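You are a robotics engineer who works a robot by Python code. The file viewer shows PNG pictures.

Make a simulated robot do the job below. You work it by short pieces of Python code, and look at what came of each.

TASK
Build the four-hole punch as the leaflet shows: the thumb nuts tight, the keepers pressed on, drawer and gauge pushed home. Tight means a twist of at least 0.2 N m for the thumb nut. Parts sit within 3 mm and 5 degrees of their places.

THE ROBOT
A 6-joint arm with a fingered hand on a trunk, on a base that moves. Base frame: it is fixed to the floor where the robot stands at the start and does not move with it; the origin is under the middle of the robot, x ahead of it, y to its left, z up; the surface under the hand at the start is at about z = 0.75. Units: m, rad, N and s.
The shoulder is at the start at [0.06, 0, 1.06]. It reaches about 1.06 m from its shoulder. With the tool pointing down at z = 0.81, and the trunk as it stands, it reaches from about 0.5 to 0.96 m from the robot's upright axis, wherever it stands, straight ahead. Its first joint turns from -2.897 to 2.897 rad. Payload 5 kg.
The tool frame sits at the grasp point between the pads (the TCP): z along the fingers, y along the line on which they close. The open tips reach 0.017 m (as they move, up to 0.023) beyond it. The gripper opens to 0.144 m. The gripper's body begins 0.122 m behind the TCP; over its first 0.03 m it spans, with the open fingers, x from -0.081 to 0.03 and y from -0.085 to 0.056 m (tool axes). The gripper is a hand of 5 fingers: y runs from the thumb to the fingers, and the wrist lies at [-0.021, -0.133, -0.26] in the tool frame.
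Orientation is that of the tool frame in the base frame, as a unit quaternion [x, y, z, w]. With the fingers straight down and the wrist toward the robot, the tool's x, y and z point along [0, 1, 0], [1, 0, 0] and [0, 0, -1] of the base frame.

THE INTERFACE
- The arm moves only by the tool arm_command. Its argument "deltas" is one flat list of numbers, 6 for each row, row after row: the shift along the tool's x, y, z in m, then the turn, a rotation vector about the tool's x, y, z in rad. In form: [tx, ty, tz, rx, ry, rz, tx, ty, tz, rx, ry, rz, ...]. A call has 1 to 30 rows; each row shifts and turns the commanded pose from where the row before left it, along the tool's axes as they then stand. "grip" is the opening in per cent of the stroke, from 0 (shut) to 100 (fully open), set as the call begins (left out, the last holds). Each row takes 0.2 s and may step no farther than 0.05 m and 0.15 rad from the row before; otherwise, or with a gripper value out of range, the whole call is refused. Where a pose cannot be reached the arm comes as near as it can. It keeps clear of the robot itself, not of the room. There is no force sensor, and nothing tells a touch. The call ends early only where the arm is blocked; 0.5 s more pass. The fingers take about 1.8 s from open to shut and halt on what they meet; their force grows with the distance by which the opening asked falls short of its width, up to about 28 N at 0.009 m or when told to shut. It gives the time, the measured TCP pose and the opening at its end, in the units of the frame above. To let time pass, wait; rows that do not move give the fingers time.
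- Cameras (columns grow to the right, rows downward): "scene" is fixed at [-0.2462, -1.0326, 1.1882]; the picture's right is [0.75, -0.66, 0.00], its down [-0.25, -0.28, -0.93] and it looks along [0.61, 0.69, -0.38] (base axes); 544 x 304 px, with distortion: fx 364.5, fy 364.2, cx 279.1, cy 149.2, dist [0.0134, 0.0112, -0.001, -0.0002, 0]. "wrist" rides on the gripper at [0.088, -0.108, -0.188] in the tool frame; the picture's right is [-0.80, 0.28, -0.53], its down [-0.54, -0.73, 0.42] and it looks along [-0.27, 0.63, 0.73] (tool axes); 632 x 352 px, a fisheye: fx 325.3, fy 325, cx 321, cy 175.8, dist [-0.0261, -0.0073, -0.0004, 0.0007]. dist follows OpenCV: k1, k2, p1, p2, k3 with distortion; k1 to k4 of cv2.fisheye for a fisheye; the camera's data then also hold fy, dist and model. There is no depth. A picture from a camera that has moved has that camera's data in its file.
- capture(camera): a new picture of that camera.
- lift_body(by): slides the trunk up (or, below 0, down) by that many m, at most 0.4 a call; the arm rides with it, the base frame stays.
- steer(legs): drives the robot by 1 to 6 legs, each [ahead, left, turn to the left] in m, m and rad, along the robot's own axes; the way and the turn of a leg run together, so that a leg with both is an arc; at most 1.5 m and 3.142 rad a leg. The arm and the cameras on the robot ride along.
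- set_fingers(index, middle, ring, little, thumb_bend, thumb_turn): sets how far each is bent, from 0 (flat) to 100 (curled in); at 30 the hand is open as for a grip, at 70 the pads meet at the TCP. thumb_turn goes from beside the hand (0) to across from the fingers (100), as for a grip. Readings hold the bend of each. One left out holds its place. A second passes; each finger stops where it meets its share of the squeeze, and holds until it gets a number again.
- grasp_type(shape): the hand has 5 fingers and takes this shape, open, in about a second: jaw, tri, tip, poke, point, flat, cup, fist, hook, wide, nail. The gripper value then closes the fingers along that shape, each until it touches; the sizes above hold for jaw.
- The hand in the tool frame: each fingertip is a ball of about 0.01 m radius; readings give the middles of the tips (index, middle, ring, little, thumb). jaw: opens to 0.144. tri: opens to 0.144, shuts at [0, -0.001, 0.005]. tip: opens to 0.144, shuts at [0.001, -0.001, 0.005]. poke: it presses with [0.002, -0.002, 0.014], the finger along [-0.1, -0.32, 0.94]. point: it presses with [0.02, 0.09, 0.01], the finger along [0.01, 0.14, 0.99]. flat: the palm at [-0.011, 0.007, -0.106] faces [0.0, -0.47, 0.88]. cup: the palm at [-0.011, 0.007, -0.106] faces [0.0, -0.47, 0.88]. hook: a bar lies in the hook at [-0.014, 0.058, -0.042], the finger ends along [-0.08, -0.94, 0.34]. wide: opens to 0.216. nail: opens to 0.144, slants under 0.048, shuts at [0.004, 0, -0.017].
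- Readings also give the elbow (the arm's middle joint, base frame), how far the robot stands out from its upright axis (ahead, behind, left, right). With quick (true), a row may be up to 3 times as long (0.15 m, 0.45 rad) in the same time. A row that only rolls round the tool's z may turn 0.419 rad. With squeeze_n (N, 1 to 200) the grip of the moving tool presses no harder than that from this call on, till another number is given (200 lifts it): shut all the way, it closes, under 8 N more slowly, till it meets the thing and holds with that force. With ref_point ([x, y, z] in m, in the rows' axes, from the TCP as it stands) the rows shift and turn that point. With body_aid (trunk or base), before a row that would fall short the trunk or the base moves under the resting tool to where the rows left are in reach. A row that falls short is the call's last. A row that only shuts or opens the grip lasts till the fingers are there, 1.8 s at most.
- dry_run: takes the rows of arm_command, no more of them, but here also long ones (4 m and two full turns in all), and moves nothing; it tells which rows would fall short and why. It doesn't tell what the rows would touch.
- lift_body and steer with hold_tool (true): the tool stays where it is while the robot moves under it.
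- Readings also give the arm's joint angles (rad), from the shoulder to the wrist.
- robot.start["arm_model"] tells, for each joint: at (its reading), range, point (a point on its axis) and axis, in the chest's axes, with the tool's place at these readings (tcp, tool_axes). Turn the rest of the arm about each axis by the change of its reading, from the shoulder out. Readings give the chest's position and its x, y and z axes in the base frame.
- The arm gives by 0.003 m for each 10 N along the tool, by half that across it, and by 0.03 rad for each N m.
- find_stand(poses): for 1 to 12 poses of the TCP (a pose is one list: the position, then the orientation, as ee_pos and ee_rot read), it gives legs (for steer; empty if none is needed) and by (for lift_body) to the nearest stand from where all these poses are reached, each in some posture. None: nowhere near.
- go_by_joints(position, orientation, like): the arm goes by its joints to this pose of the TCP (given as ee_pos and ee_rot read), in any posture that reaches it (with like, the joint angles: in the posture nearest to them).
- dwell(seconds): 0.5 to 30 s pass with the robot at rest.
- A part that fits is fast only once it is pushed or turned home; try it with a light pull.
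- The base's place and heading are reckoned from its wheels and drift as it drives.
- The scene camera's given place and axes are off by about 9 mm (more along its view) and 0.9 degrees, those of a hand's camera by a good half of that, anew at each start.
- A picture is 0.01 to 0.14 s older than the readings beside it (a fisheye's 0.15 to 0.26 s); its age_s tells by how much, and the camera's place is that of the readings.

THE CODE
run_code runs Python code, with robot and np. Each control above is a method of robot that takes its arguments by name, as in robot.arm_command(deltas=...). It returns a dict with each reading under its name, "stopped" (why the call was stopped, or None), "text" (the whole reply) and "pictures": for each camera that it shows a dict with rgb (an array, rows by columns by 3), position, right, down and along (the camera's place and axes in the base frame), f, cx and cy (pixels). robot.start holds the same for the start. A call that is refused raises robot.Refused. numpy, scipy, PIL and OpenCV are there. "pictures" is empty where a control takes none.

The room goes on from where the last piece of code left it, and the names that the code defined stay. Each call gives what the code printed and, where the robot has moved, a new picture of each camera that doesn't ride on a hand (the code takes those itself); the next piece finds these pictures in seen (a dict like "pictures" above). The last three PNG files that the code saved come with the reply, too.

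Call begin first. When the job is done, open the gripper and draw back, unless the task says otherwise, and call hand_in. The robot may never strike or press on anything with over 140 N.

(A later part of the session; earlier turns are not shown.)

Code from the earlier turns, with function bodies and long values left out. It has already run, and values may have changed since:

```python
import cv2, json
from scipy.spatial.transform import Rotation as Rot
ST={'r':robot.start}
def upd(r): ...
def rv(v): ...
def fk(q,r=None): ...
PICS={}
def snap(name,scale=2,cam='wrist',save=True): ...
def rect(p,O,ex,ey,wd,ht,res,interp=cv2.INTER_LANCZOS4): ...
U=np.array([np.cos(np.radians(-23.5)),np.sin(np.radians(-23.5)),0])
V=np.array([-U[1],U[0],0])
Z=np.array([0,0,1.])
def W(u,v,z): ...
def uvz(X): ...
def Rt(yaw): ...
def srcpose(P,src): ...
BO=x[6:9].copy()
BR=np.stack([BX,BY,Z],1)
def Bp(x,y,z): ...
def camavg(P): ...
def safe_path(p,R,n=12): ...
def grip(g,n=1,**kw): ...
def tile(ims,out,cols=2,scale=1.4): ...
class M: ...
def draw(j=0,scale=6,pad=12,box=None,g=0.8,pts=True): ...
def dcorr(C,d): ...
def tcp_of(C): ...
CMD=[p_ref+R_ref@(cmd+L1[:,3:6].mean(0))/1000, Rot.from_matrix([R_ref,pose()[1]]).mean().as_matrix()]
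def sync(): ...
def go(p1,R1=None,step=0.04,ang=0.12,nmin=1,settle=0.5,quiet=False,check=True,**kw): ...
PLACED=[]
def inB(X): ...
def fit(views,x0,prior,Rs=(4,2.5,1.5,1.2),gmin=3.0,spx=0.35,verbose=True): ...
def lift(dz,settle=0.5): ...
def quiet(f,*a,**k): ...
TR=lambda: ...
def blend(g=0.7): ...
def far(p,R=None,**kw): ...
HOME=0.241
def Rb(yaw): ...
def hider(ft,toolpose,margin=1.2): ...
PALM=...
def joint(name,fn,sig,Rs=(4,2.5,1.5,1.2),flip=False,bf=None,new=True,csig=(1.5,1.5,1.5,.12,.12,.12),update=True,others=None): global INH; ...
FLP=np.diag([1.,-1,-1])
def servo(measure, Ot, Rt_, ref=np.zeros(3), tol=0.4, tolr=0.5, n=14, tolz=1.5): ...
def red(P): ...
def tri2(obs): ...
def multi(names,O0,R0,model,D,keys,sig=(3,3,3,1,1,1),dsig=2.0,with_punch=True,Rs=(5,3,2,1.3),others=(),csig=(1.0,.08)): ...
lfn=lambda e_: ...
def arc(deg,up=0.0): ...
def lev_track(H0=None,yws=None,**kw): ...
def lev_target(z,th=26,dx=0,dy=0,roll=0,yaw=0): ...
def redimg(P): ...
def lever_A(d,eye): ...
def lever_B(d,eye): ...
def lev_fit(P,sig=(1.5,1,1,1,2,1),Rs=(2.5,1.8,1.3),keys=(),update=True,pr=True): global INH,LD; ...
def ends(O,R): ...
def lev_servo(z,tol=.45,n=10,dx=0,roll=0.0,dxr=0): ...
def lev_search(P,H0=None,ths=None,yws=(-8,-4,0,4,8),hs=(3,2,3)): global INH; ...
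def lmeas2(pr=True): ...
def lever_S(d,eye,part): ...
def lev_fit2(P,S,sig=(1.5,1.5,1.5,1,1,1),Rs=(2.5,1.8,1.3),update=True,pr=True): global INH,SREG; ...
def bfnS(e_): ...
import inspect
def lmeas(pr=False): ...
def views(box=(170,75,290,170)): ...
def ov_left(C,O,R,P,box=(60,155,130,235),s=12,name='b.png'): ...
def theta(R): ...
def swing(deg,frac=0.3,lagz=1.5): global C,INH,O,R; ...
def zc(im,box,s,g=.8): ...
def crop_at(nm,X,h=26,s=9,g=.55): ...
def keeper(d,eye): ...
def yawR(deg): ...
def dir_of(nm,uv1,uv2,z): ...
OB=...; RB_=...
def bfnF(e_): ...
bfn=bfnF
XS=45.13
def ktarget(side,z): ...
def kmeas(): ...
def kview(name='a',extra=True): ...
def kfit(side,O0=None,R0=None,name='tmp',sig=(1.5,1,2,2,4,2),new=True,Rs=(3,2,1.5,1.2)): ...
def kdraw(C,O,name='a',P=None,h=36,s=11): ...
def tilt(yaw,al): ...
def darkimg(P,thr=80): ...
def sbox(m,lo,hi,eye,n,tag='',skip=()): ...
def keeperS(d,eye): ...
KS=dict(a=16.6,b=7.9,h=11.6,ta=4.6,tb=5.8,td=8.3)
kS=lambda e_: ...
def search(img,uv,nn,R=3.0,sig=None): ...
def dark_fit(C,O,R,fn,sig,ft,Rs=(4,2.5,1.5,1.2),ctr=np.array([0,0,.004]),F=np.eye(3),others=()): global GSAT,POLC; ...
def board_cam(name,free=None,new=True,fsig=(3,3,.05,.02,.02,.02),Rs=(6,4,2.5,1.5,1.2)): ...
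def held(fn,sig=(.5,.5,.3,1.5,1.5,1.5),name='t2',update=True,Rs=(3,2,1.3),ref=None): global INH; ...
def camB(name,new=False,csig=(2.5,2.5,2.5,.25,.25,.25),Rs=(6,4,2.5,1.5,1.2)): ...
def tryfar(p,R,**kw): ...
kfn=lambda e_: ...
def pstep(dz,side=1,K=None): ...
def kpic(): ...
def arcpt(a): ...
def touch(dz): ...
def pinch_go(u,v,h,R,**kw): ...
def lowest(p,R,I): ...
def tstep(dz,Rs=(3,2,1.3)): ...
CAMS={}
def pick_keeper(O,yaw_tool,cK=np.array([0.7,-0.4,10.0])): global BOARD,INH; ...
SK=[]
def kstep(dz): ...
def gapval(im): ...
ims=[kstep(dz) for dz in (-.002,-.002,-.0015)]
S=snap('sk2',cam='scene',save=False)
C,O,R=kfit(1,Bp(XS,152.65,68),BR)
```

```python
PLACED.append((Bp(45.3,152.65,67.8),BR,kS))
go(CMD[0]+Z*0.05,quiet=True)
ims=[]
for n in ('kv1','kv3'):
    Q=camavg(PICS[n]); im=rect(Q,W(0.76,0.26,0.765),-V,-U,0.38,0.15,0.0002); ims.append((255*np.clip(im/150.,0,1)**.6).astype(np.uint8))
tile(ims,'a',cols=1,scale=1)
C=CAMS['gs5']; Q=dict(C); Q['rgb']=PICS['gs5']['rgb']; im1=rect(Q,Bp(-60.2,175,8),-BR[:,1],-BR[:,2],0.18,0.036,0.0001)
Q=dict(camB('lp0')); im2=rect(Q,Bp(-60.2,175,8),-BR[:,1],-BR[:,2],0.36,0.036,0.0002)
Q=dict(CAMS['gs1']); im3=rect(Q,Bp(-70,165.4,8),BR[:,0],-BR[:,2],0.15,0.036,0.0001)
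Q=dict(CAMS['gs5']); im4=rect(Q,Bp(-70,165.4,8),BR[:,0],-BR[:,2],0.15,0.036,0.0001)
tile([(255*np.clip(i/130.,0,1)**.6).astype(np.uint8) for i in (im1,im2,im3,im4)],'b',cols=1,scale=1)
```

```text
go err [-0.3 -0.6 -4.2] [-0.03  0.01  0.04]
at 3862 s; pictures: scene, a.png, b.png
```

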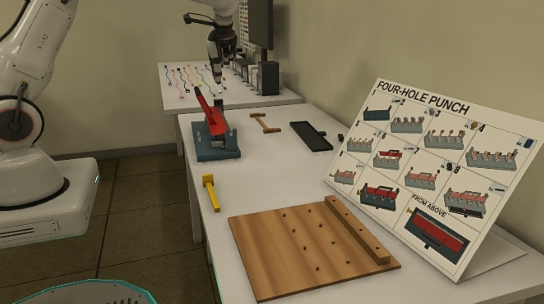

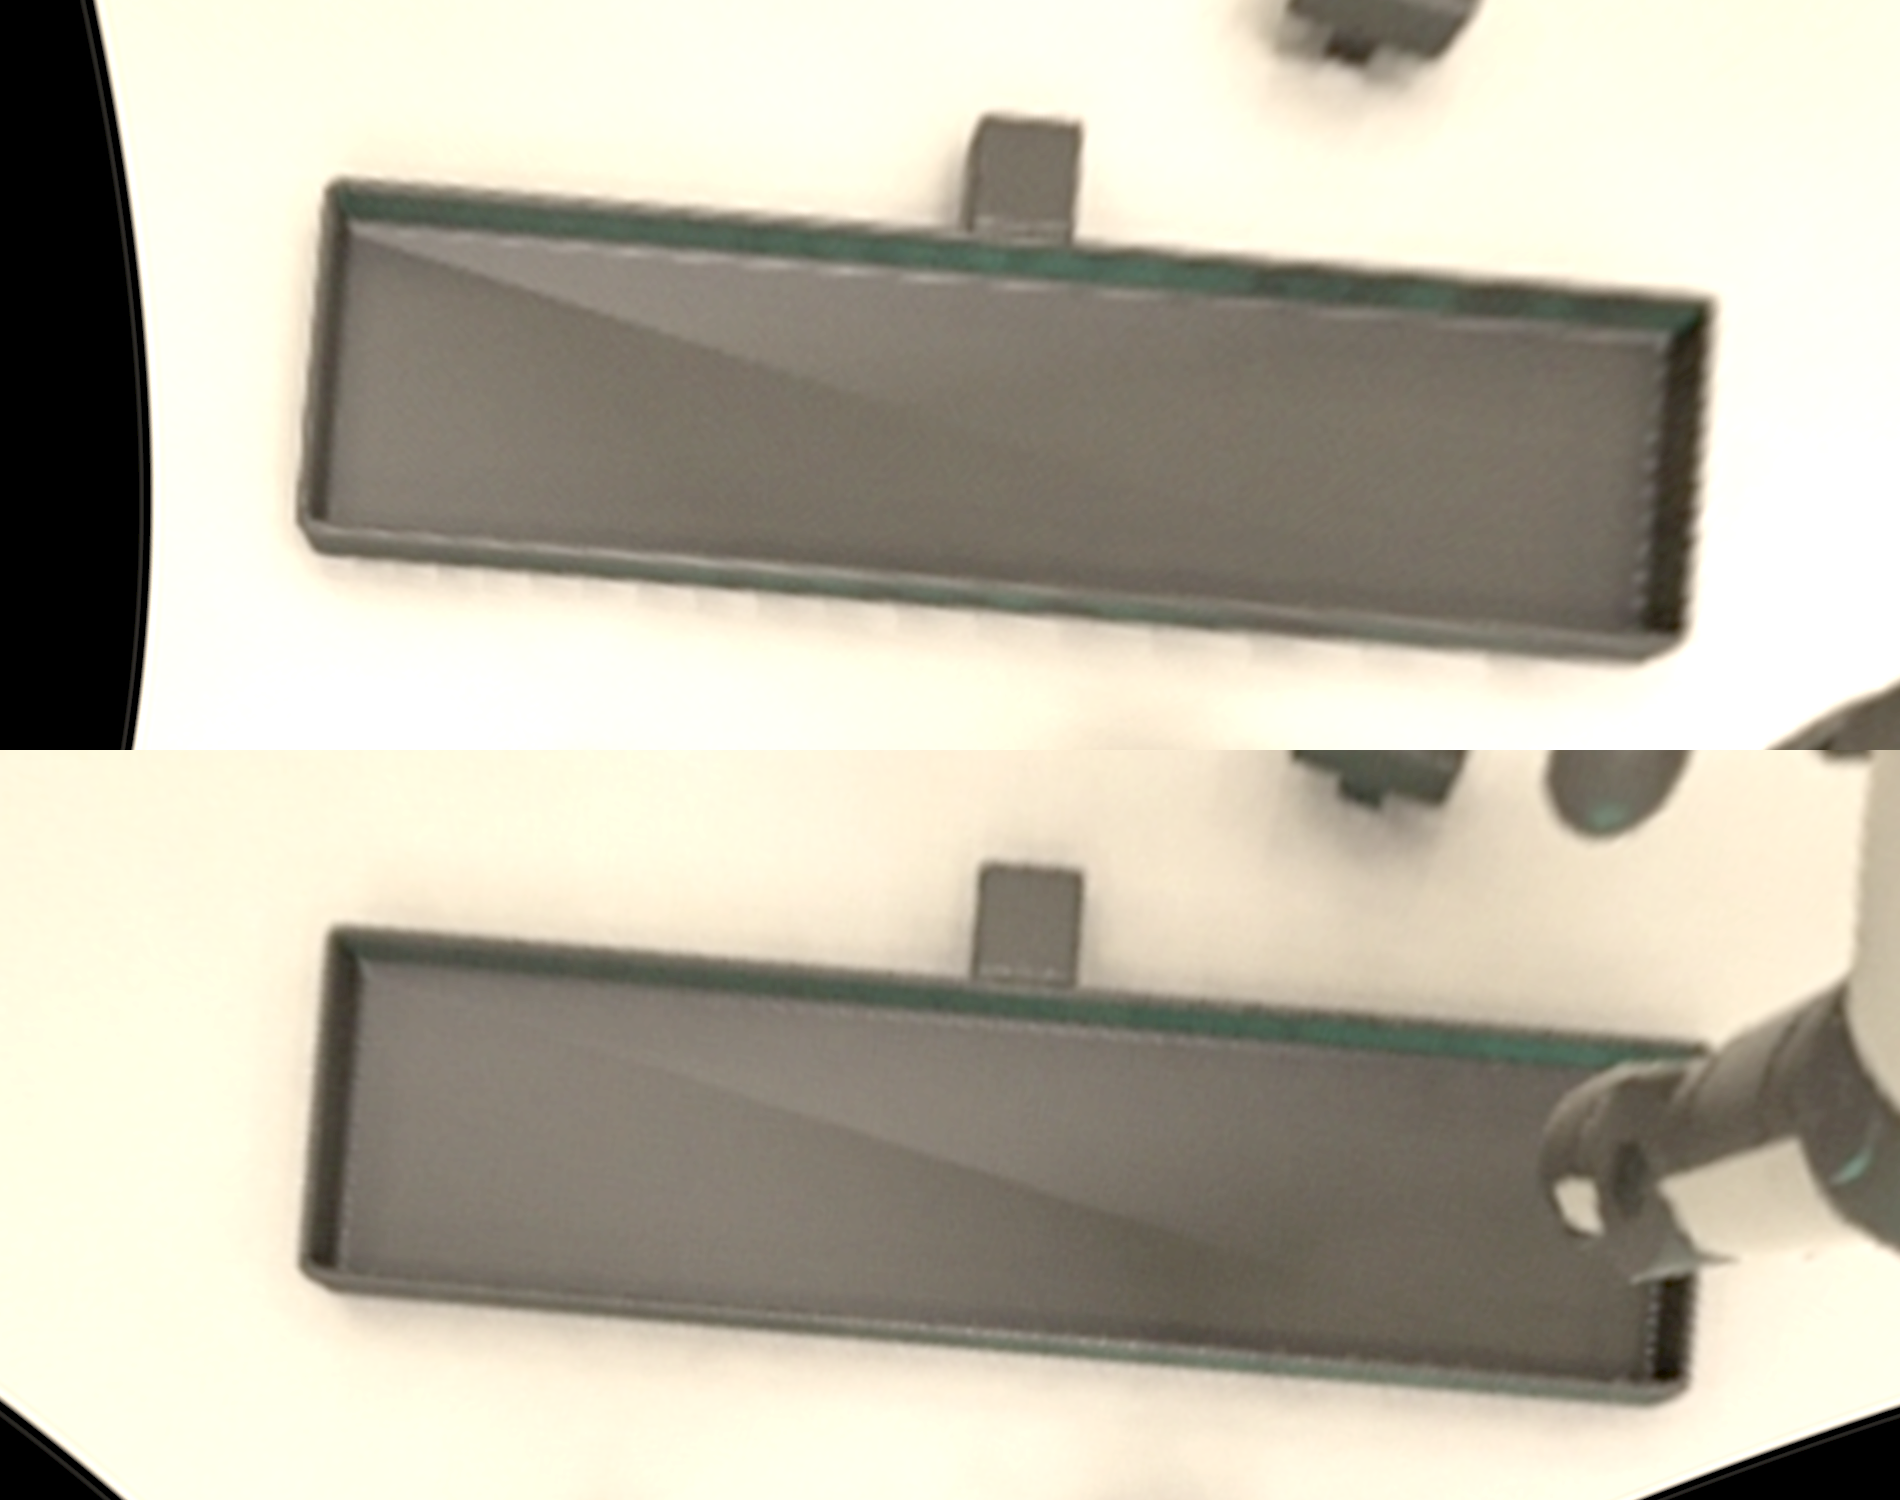

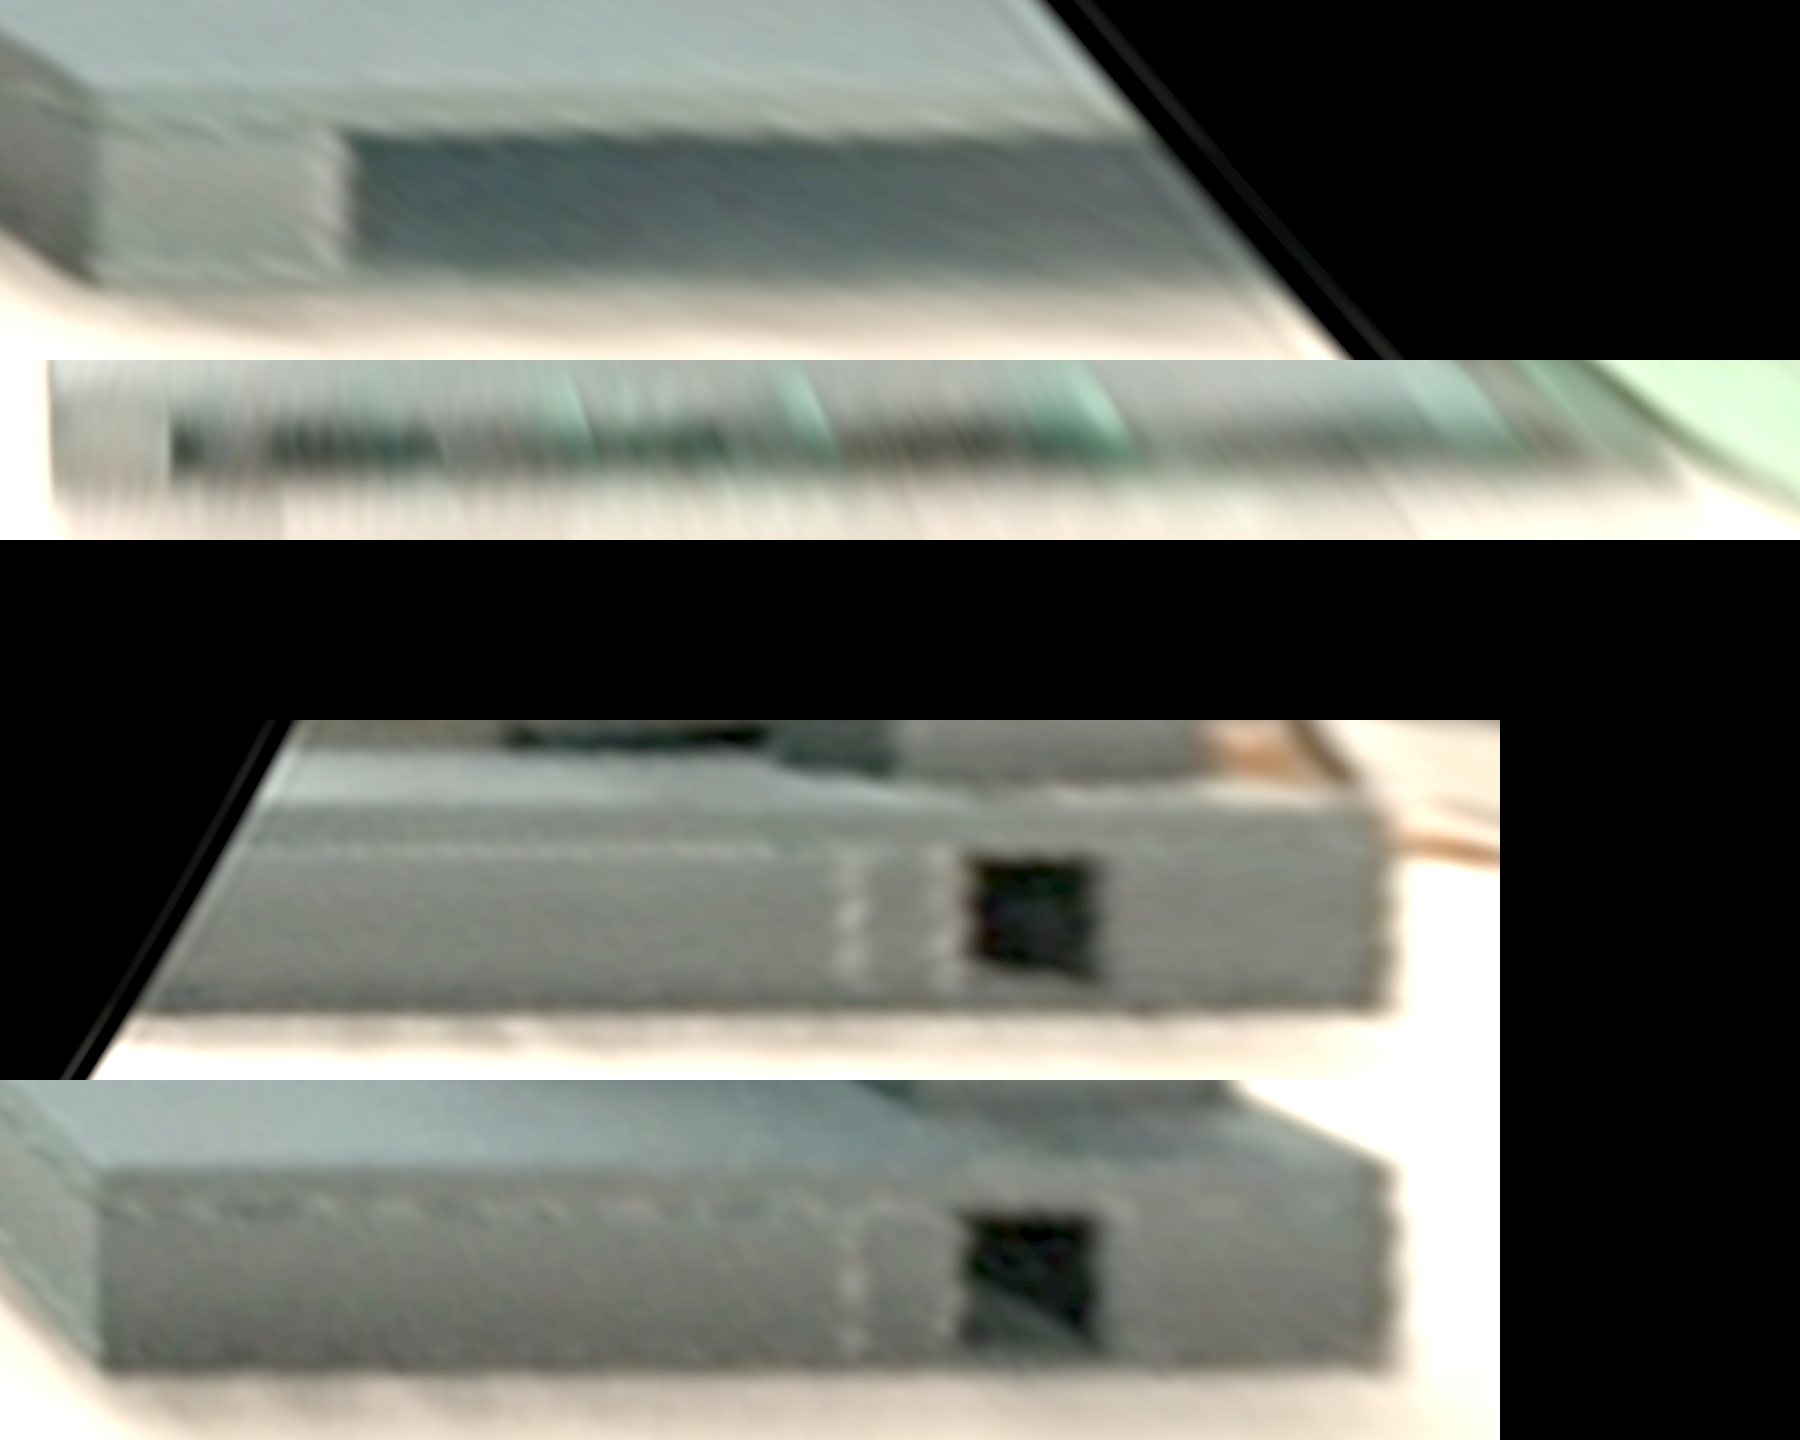

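```python
lift(TR()[1]-HOME) if inB(CMD[0])[2]>150 else None
print(inB(CMD[0])); far(Bp(150,150,190),Rb(60),quiet=True); far(W(0.50,0.10,0.96),Rt(0),quiet=True)
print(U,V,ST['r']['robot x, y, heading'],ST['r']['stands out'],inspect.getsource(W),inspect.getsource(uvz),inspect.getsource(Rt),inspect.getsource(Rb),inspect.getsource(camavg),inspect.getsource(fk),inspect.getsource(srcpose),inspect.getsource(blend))
snap('rg0',save=False)
for p,R in [(Bp(-145,0,-5),Rb(0)),(Bp(-145,0,40),Rb(0)),(Bp(-75,0,-5),Rb(0))]: print(safe_path(p,R,10))
```

```text
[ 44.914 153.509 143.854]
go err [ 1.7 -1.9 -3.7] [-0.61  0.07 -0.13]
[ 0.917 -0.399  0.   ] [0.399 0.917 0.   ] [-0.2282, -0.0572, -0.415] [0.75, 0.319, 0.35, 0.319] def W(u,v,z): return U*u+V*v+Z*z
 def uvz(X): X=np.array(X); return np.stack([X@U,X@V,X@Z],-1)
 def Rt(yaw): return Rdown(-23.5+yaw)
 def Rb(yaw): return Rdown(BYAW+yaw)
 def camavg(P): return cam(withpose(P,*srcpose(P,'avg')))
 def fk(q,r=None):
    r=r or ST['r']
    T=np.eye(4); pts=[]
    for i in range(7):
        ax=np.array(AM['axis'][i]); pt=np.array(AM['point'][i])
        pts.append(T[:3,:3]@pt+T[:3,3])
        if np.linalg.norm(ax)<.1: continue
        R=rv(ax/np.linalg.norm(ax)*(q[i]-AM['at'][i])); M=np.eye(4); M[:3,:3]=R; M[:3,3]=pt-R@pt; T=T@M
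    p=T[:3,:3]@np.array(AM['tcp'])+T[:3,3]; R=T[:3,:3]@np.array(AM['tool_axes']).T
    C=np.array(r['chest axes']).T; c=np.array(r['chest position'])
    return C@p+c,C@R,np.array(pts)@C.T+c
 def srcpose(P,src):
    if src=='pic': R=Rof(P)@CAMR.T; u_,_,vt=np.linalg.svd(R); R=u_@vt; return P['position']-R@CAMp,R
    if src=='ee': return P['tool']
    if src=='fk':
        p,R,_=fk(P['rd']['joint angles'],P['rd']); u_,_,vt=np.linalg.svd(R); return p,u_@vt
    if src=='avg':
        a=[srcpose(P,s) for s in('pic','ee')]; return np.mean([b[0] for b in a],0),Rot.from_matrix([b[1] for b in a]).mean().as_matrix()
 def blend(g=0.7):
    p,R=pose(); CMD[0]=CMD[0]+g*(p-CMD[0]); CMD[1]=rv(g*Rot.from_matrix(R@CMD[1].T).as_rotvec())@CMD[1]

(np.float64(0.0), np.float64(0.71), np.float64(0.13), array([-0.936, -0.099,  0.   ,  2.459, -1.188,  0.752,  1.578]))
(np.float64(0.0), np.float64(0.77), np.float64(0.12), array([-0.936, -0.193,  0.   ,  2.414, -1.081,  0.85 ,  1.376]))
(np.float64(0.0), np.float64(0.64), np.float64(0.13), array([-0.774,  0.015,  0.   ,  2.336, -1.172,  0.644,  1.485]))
at 3868 s; pictures: scene
```

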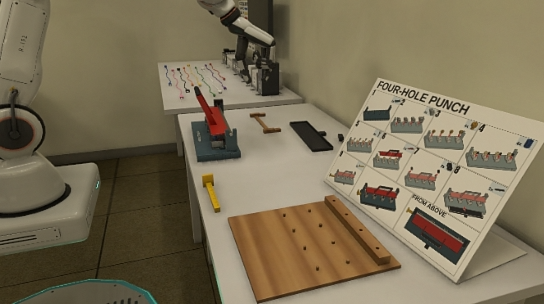

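```python
lift(TR()[1]-HOME); print(uvz(CMD[0]),TR())
def regist(names,pr=True):
    views=[]
    for j,nm in enumerate(names):
        P=PICS[nm]; C0=camavg(P)
        def v(x,j=j,C0=C0):
            Rz_=rv([0,0,np.radians(x[2])]); t=np.r_[x[:2]/1000,0]; T=lambda O,R:(BO+Rz_@(O-BO)+t,Rz_@R)
            return dcorr(C0,x[3+6*j:9+6*j]),[(*T(BO,BR),bfn)]+[(*T(O,R),f) for O,R,f in PLACED],PALM
        v.hide=hider(P['rd']['fingertips'],tcp_of); v.dep=set(range(3))|set(range(3+6*j,9+6*j)); views.append(v)
    sg=np.r_[5,5,.6,np.tile([1,1,1,.08,.08,.08],len(names))]
    x,sd=fit(views,np.zeros(len(sg)),lambda x:x/sg,Rs=(7,5,3,2,1.3)); print('shift',x[:3],sd[:3]); return x[:3]
far(W(0.47,0.10,0.93),Rt(10),quiet=True); snap('rg0',save=False); far(W(0.47,0.02,0.91),Rt(60),quiet=True); snap('rg1',save=False)
x0=regist(['rg0','rg1'])
r=upd(robot.steer(legs=[[0.06,0,0]])); print(r['text'][:300]); upd(robot.dwell(seconds=1)); sync()
far(W(0.47,0.02,0.91),Rt(60),quiet=True); snap('rg3',save=False); far(W(0.47,0.10,0.93),Rt(10),quiet=True); snap('rg2',save=False)
x1=regist(['rg2','rg3']); print(x1-x0,ST['r']['robot x, y, heading'])
```

```text
[0.501 0.1   0.96 ] [-0.349, 0.241]
fit n [237, 411] med|r| [0.16, 0.34]
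shift [ 0.894 -0.264  0.335] [0.712 0.712 0.059]
t: 3874.2
ee_pos: [0.4938, -0.1953, 0.9093]
ee_rot: [0.453, 0.891, 0.005, -0.001]
gripper_width: 0.0329
shape: tip
bend: [61.0, 93.0, 95.0, 96.0, 61.0, 100.0]
fingertips: [[-0.0001, 0.0257, 0.0058], [-0.0119, -0.0053, -0.0673], [-0.0351, -0.0104, -0.0773], [-0.0505, -0.0117, -0.0876], [0.0002, -0.02
fit n [231, 409] med|r| [0.17, 0.31]
shift [-0.199 -0.042  0.29 ] [0.712 0.712 0.059]
[-1.093  0.222 -0.045] [-0.1772, -0.0888, -0.417]
at 3880 s; pictures: scene
```

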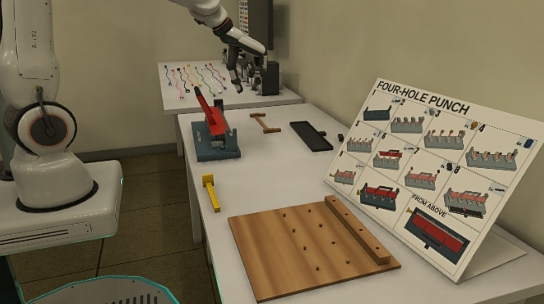

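```python
grip(17,2)
far(W(0.70,-0.03,0.86),Rt(-18.4),quiet=True); snap('kb0',save=False)
far(W(0.755,-0.03,0.825),Rt(-18.4),quiet=True); snap('kb1',save=False); print(ST['r']['joint angles'])
OB,RB_,_=multi(['kb0','kb1'],W(*uvz(OB)[:2],0.762),RB_,keeperS,KS,[],sig=(3,3,.5,.1,.1,3),with_punch=False,csig=(1.3,.1),Rs=(6,4,3,2,1.3))
yB=np.degrees(np.arctan2(RB_[:,0]@V,RB_[:,0]@U))-90; print(yB)
pick_keeper(OB,yB)
```

```text
go err [0.1 4.2 0.9] [ 0.3  -0.12 -0.05]
[-0.201, 0.855, 0.0, 0.946, -0.679, 0.941, 0.483]
fit n [48, 49] med|r| [0.24, 0.23]
{}
at [762.259 -17.365 761.325] rot [-0.027 -0.051 72.089] sd [0.897 0.933 0.461 0.099 0.1   0.438]
-17.911348145536536
[-0.065  0.478  0.098]
fit n [32] med|r| [0.18]
obj [-0.449  1.137 -0.004]
before [ 1.051 -0.182 10.845]
tip 0.0122 [66.0, 100.0, 100.0, 100.0, 66.0, 100.0] [[2.5, 14.6, 5.8], [-10.8, -3.7, -81.9], [-36.1, -8.2, -92.7], [-51.6, -8.2, -99.9], [0.5, -17.7, 4.6]]
tip 0.0137 [67.0, 100.0, 100.0, 100.0, 66.0, 100.0] [[1.3, 14.3, 4.7], [-11.8, -2.9, -83.5], [-35.2, -5.7, -92.7], [-53.2, -9.0, -100.2], [0.7, -17.8, 4.0]]
in tool [ 1.14  -0.337 12.003] rot [-0.4 -0.8  0.4] sd [0.3 0.3 0.5 1.3 1.2 0.8] n 22 0.17
at 3905 s; pictures: scene, a.png
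```

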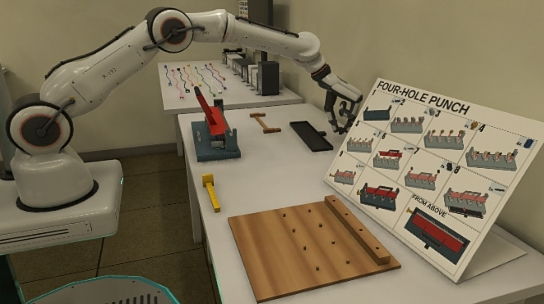

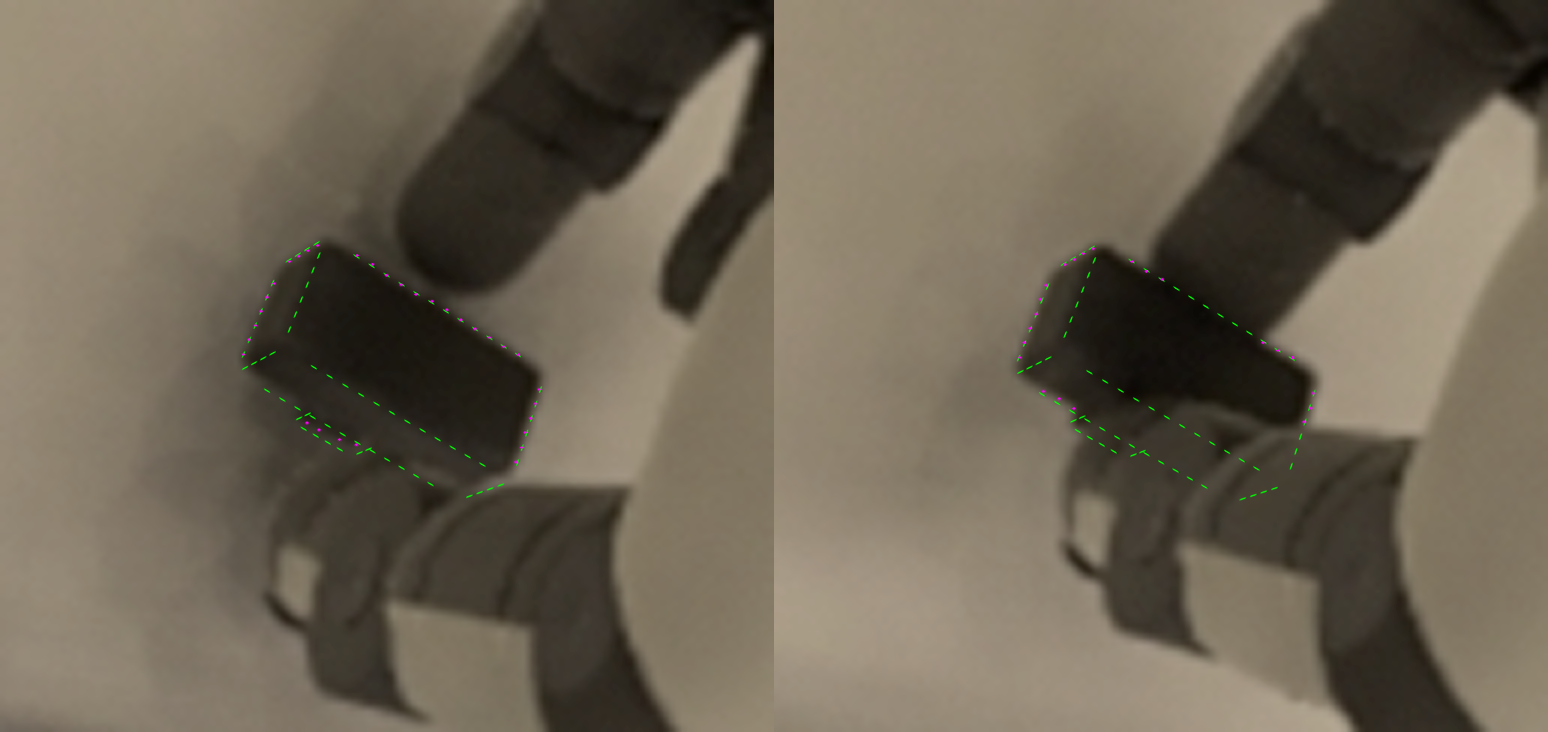

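```python
INH=(np.array([1.6,-1.1,10.7])/1000,FLP.copy())
go(CMD[0]+Z*0.06,quiet=True); lift(TR()[1]-HOME); print(uvz(CMD[0]))
far(W(0.56,-0.04,0.89),Rt(20),quiet=True,ang=.08)
held(kS,sig=(.7,.7,.1,1.5,2,1.5),ref=FLP); INH=(INH[0],FLP.copy())
print(safe_path(Bp(45.1,-152.65,115),Rb(90),10),safe_path(Bp(45.1,-152.65,78),Rb(90),10))
far(Bp(110,-152.65,125),Rb(90),quiet=True,ang=.08)
far(Bp(45.1,-152.65,108),Rb(90),quiet=True)
C=joint('tmp',None,None,Rs=(6,4,2.5,1.5,1.2)); PICS['kr0']=PICS['tmp']; p,R=tcp_of(C); print(inB(p))
tile([draw(0,3,box=(0,0,632,352))],'a',scale=1,cols=1)
```

```text
go err [-2.4 -2.7 -3.6] [-0.01  0.03  0.02]
[ 0.761 -0.017  0.856]
go err [-4.1 -2.2 -3.8] [-0.08 -0.08 -0.23]
in tool [ 1.69  -0.891 10.708] rot [ 0.4 -1.9  0.5] sd [0.1 0.2 0.1 1.4 1.2 0.8] n 21 0.21
(np.float64(0.0), np.float64(0.68), np.float64(0.24), array([ 0.053,  0.092,  0.   ,  1.917,  0.278,  1.449, -2.259])) (np.float64(0.0), np.float64(0.67), np.float64(0.25), array([ 0.053,  0.131,  0.   ,  1.966,  0.332,  1.364, -2.29 ]))
fit n [332] med|r| [0.16]
cam corr [-1.52 -0.6   0.53 -0.14 -0.34 -0.17] sd [0.08 0.09 0.22]
[  43.986 -152.72   108.759]
at 3917 s; pictures: scene, a.png
```

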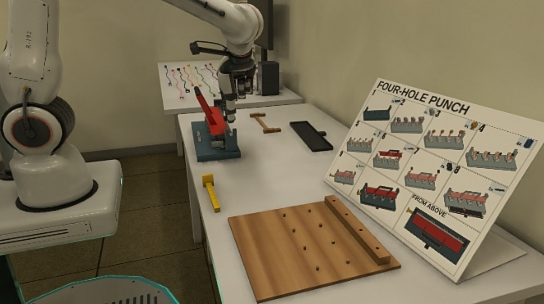

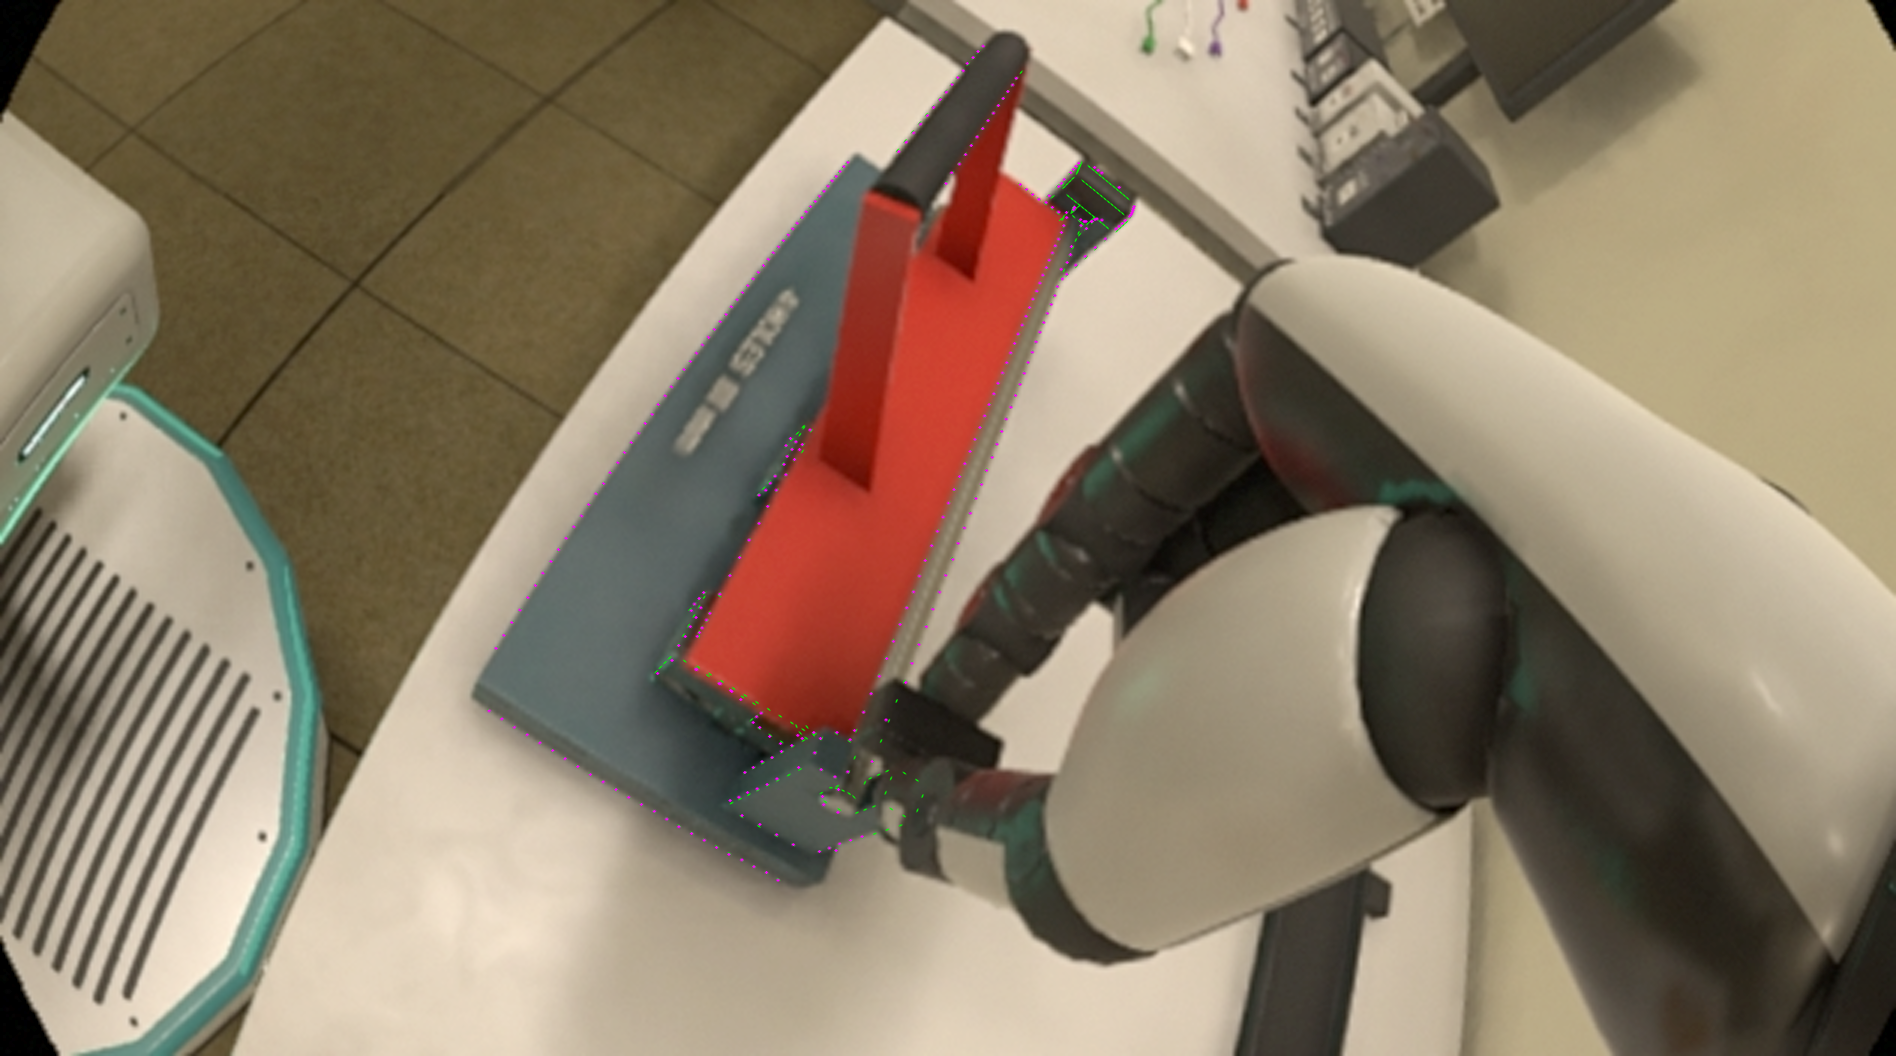

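```python
il=16; lv=PLACED.pop(il)
O0=Bp(44.3,-1.3,54.7); R0=BR@rv([0,np.radians(-.8),0])
Ol,Rl,_=multi(['kl0','kr0','rg1','rg0','gs5'],O0,R0,lambda d,e_:lfn(e_),{},[],sig=(1.5,1.5,1.5,.3,1,.3),Rs=(3,2,1.3),csig=(1.5,.2))
print(ends(Ol,Rl),theta(Rl)); LEV=(Ol,Rl); PLACED.insert(il,(Ol,Rl,lfn))
C=joint('kr0',None,None,new=False,csig=(1.5,1.5,1.5,.2,.2,.2)); im0=draw(0,9,box=(230,220,330,305),g=.6)
Q=dict(C); im=rect(Q,Bp(15,-158.4,85),BR[:,0],-BR[:,2],0.06,0.06,0.00008); im=(255*np.clip(im/160.,0,1)**.8).astype(np.uint8).copy()
for z in (68,58.7,49.1): cv2.line(im,(0,int((85-z)/.08)),(40,int((85-z)/.08)),(0,255,0),1)
for x in (28.45,39.1,51.15,61.9): cv2.line(im,(int((x-15)/.08),0),(int((x-15)/.08),40),(0,255,0),1)
tile([im0,im],'a',scale=1)
```

```text
fit n [135, 411, 418, 231, 425] med|r| [0.19, 0.19, 0.29, 0.15, 0.31]
{}
at [388.55  112.757 831.504] rot [-0.347 -0.186 -3.587] sd [0.056 0.073 0.137 0.067 0.061 0.025]
(array([ 44.782, 150.506,  53.963]), array([  44.024, -153.487,   55.772])) -0.1968250151919014
fit n [399] med|r| [0.17]
cam corr [-0.09 -0.76 -1.4   0.14  0.27 -0.11] sd [0.07 0.08 0.2 ]
at 3917 s; pictures: a.png
```

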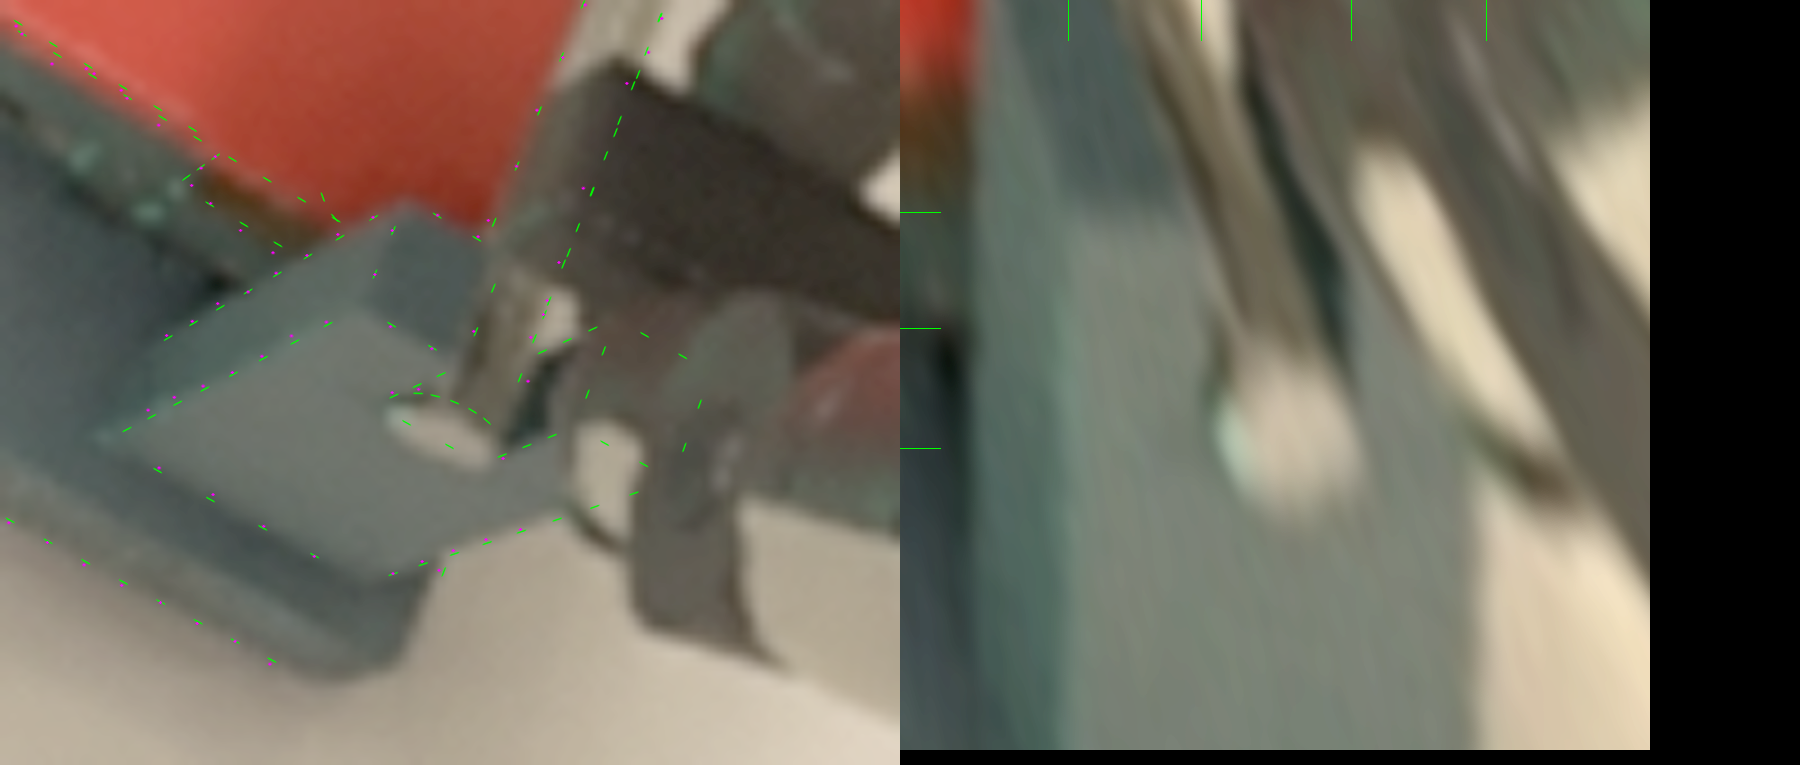

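```python
def kmeas():
    P=snap('tmp',save=False); C0=camavg(P)
    def v(x):
        C=dcorr(C0,x[:6]); p,R=tcp_of(C); return C,[(BO,BR,bfn)]+PLACED+[(p+R@INH[0],R@INH[1],kocc)],PALM
    v.hide=hider(P['rd']['fingertips'],tcp_of); sg=np.array([1.5,1.5,1.2,.15,.15,.15])
    x,sd=quiet(fit,[v],np.zeros(6),lambda x:x/sg,Rs=(4,2.5,1.5,1.2)); C=v(x)[0]; p,R=tcp_of(C); kmeas.x=x; return C,p+R@INH[0],R@INH[1]
def kocc(e_):
    m=M(); m.box([-18,-9,-1],[18,9,13],edges=False); m.box([-6,-7,-9.5],[6,7,0],edges=False); m.seg((0,0,0),(1,0,0),1,'off'); return m.done()
Ot,Rt_=Bp(45.1,-152.65,68+8.3+4),Rb(90)@FLP
C,O,R=quiet(servo,kmeas,Ot,Rt_,tol=.6,tolr=.6,n=8); held(kS,sig=(.7,.5,.1,1,2,1.5),ref=FLP); INH=(INH[0],FLP.copy())
C,O,R=servo(kmeas,Ot,Rt_,tol=.35,tolr=.6,n=8); print(inB(O),kmeas.x)
im0=draw(0,9,box=(250,205,350,295),g=.6)
S=snap('sc',cam='scene',save=False); tile([im0,zc(S['rgb'],(218,112,245,142),27,.6)],'a',scale=1)
```

```text
in tool [ 1.554 -1.194 10.722] rot [ 0.  -0.9  1.4] sd [0.2 0.2 0.1 1.  1.3 0.8] n 17 0.16
 servo err [0.11 0.67 0.49] [-0.34 -0.12  0.14]
 servo err [-0.61 -0.47 -0.3 ] [-0.13  0.35 -0.36]
 servo err [-0.    0.51  0.14] [ 0.25 -0.29  0.14]
 servo err [-0.16 -0.58  0.34] [-0.04  0.29  0.12]
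 servo err [-0.6  -0.26  0.58] [-0.06  0.26  0.14]
 servo err [0.41 0.37 0.22] [-0.06  0.27  0.13]
 servo err [-0.36  0.45  0.19] [-0.08  0.26  0.13]
 servo err [ 0.81 -0.08 -0.23] [-0.04  0.26  0.12]
 servo: not within tolerance
[  44.293 -152.574   80.528] [-0.506 -0.801 -1.904  0.184  0.181 -0.142]
at 3936 s; pictures: scene, a.png
```

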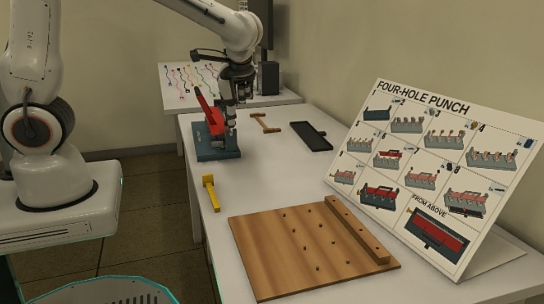

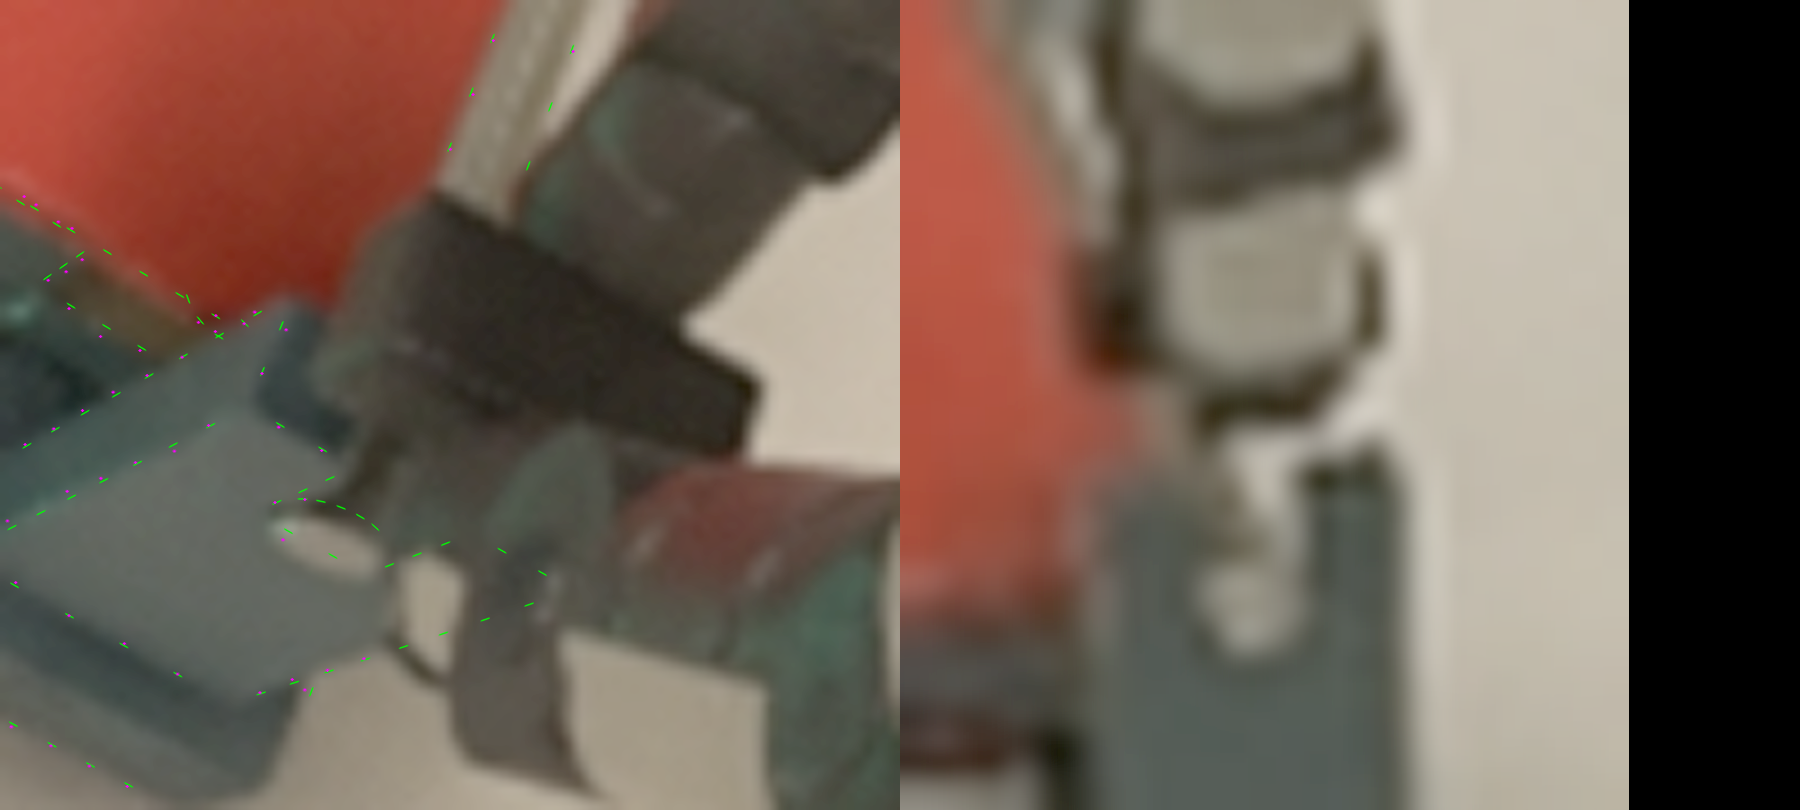

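```python
C,O,R=servo(kmeas,Bp(45.0,-152.65,68+8.3+3.5),Rt_,tol=.45,tolr=.7,n=10); print(inB(O))
def kstep(dz):
    if dz: lift(dz)
    C,_,_=kmeas(); p,R=tcp_of(C); I1=quiet(held,kS,sig=(.8,.3,1.5,1.5,4,1.5),update=False)
    print('tcp z %.1f'%inB(p)[2],'keeper',inB(p+R@I1[0]).round(1),'in tool',(I1[0]*1000).round(1),np.degrees(Rot.from_matrix(I1[1]@FLP.T).as_rotvec()).round(1),'lag',(BR.T@(p-CMD[0])*1000).round(1),(np.array(ST['r']['fingertips'])[[0,4]]*1000).ravel())
    S=snap('sc',cam='scene',save=False)
    return np.vstack([zc(PICS['tmp']['rgb'],(265,210,345,290),4,.6),zc(S['rgb'],(221,118,241,138),16,.7)])
assert np.hypot(*(inB(O)[:2]-[45,-152.65]))<0.8
ims=[kstep(dz) for dz in (0,-.003,-.0015,-.0015,-.0015,-.001)]
tile(ims,'a',cols=6,scale=1)
```

```text
servo err [ 0.71 -0.03 -0.7 ] [-0.06  0.27  0.12]
 servo err [-0.37  0.07 -0.24] [-0.1   0.27  0.13]
[  45.368 -152.72    80.039]
tcp z 90.8 keeper [  45.7 -152.6   80.1] in tool [ 1.2 -1.1 10.7] [ 0.5  1.3 -1.6] lag [-0.9 -2.  -1.7] [  1.4  13.6   5.9  -0.3 -17.7   3.9]
tcp z 89.0 keeper [  45.6 -152.    78.3] in tool [ 1.2 -1.1 10.7] [ 0.5  1.6 -1.6] lag [-1.  -1.3 -0.5] [  1.4  13.6   5.9  -0.3 -17.7   3.9]
tcp z 86.8 keeper [  45.9 -152.1   76.2] in tool [ 1.2 -1.1 10.7] [ 0.5  1.8 -1.6] lag [-0.7 -1.5 -1.1] [  1.4  13.6   5.9  -0.3 -17.7   3.9]
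tcp z 85.9 keeper [  46.1 -152.4   75.3] in tool [ 1.3 -1.1 10.6] [ 0.4  1.  -1.4] lag [-0.3 -1.7 -0.6] [  1.4  13.6   5.9  -0.3 -17.7   3.9]
tcp z 84.6 keeper [  45.5 -152.3   74. ] in tool [ 1.3 -1.1 10.6] [ 0.5  1.7 -1.6] lag [-1.  -1.7 -0.3] [  1.4  13.6   5.9  -0.3 -17.7   3.9]
tcp z 83.0 keeper [  45.9 -152.2   72.7] in tool [ 1.1 -1.2 10.3] [-0.4 -5.5 -1.6] lag [-0.8 -1.4 -1. ] [  1.1  13.1   5.2  -0.2 -16.1   3. ]
at 3943 s; pictures: scene, a.png
```

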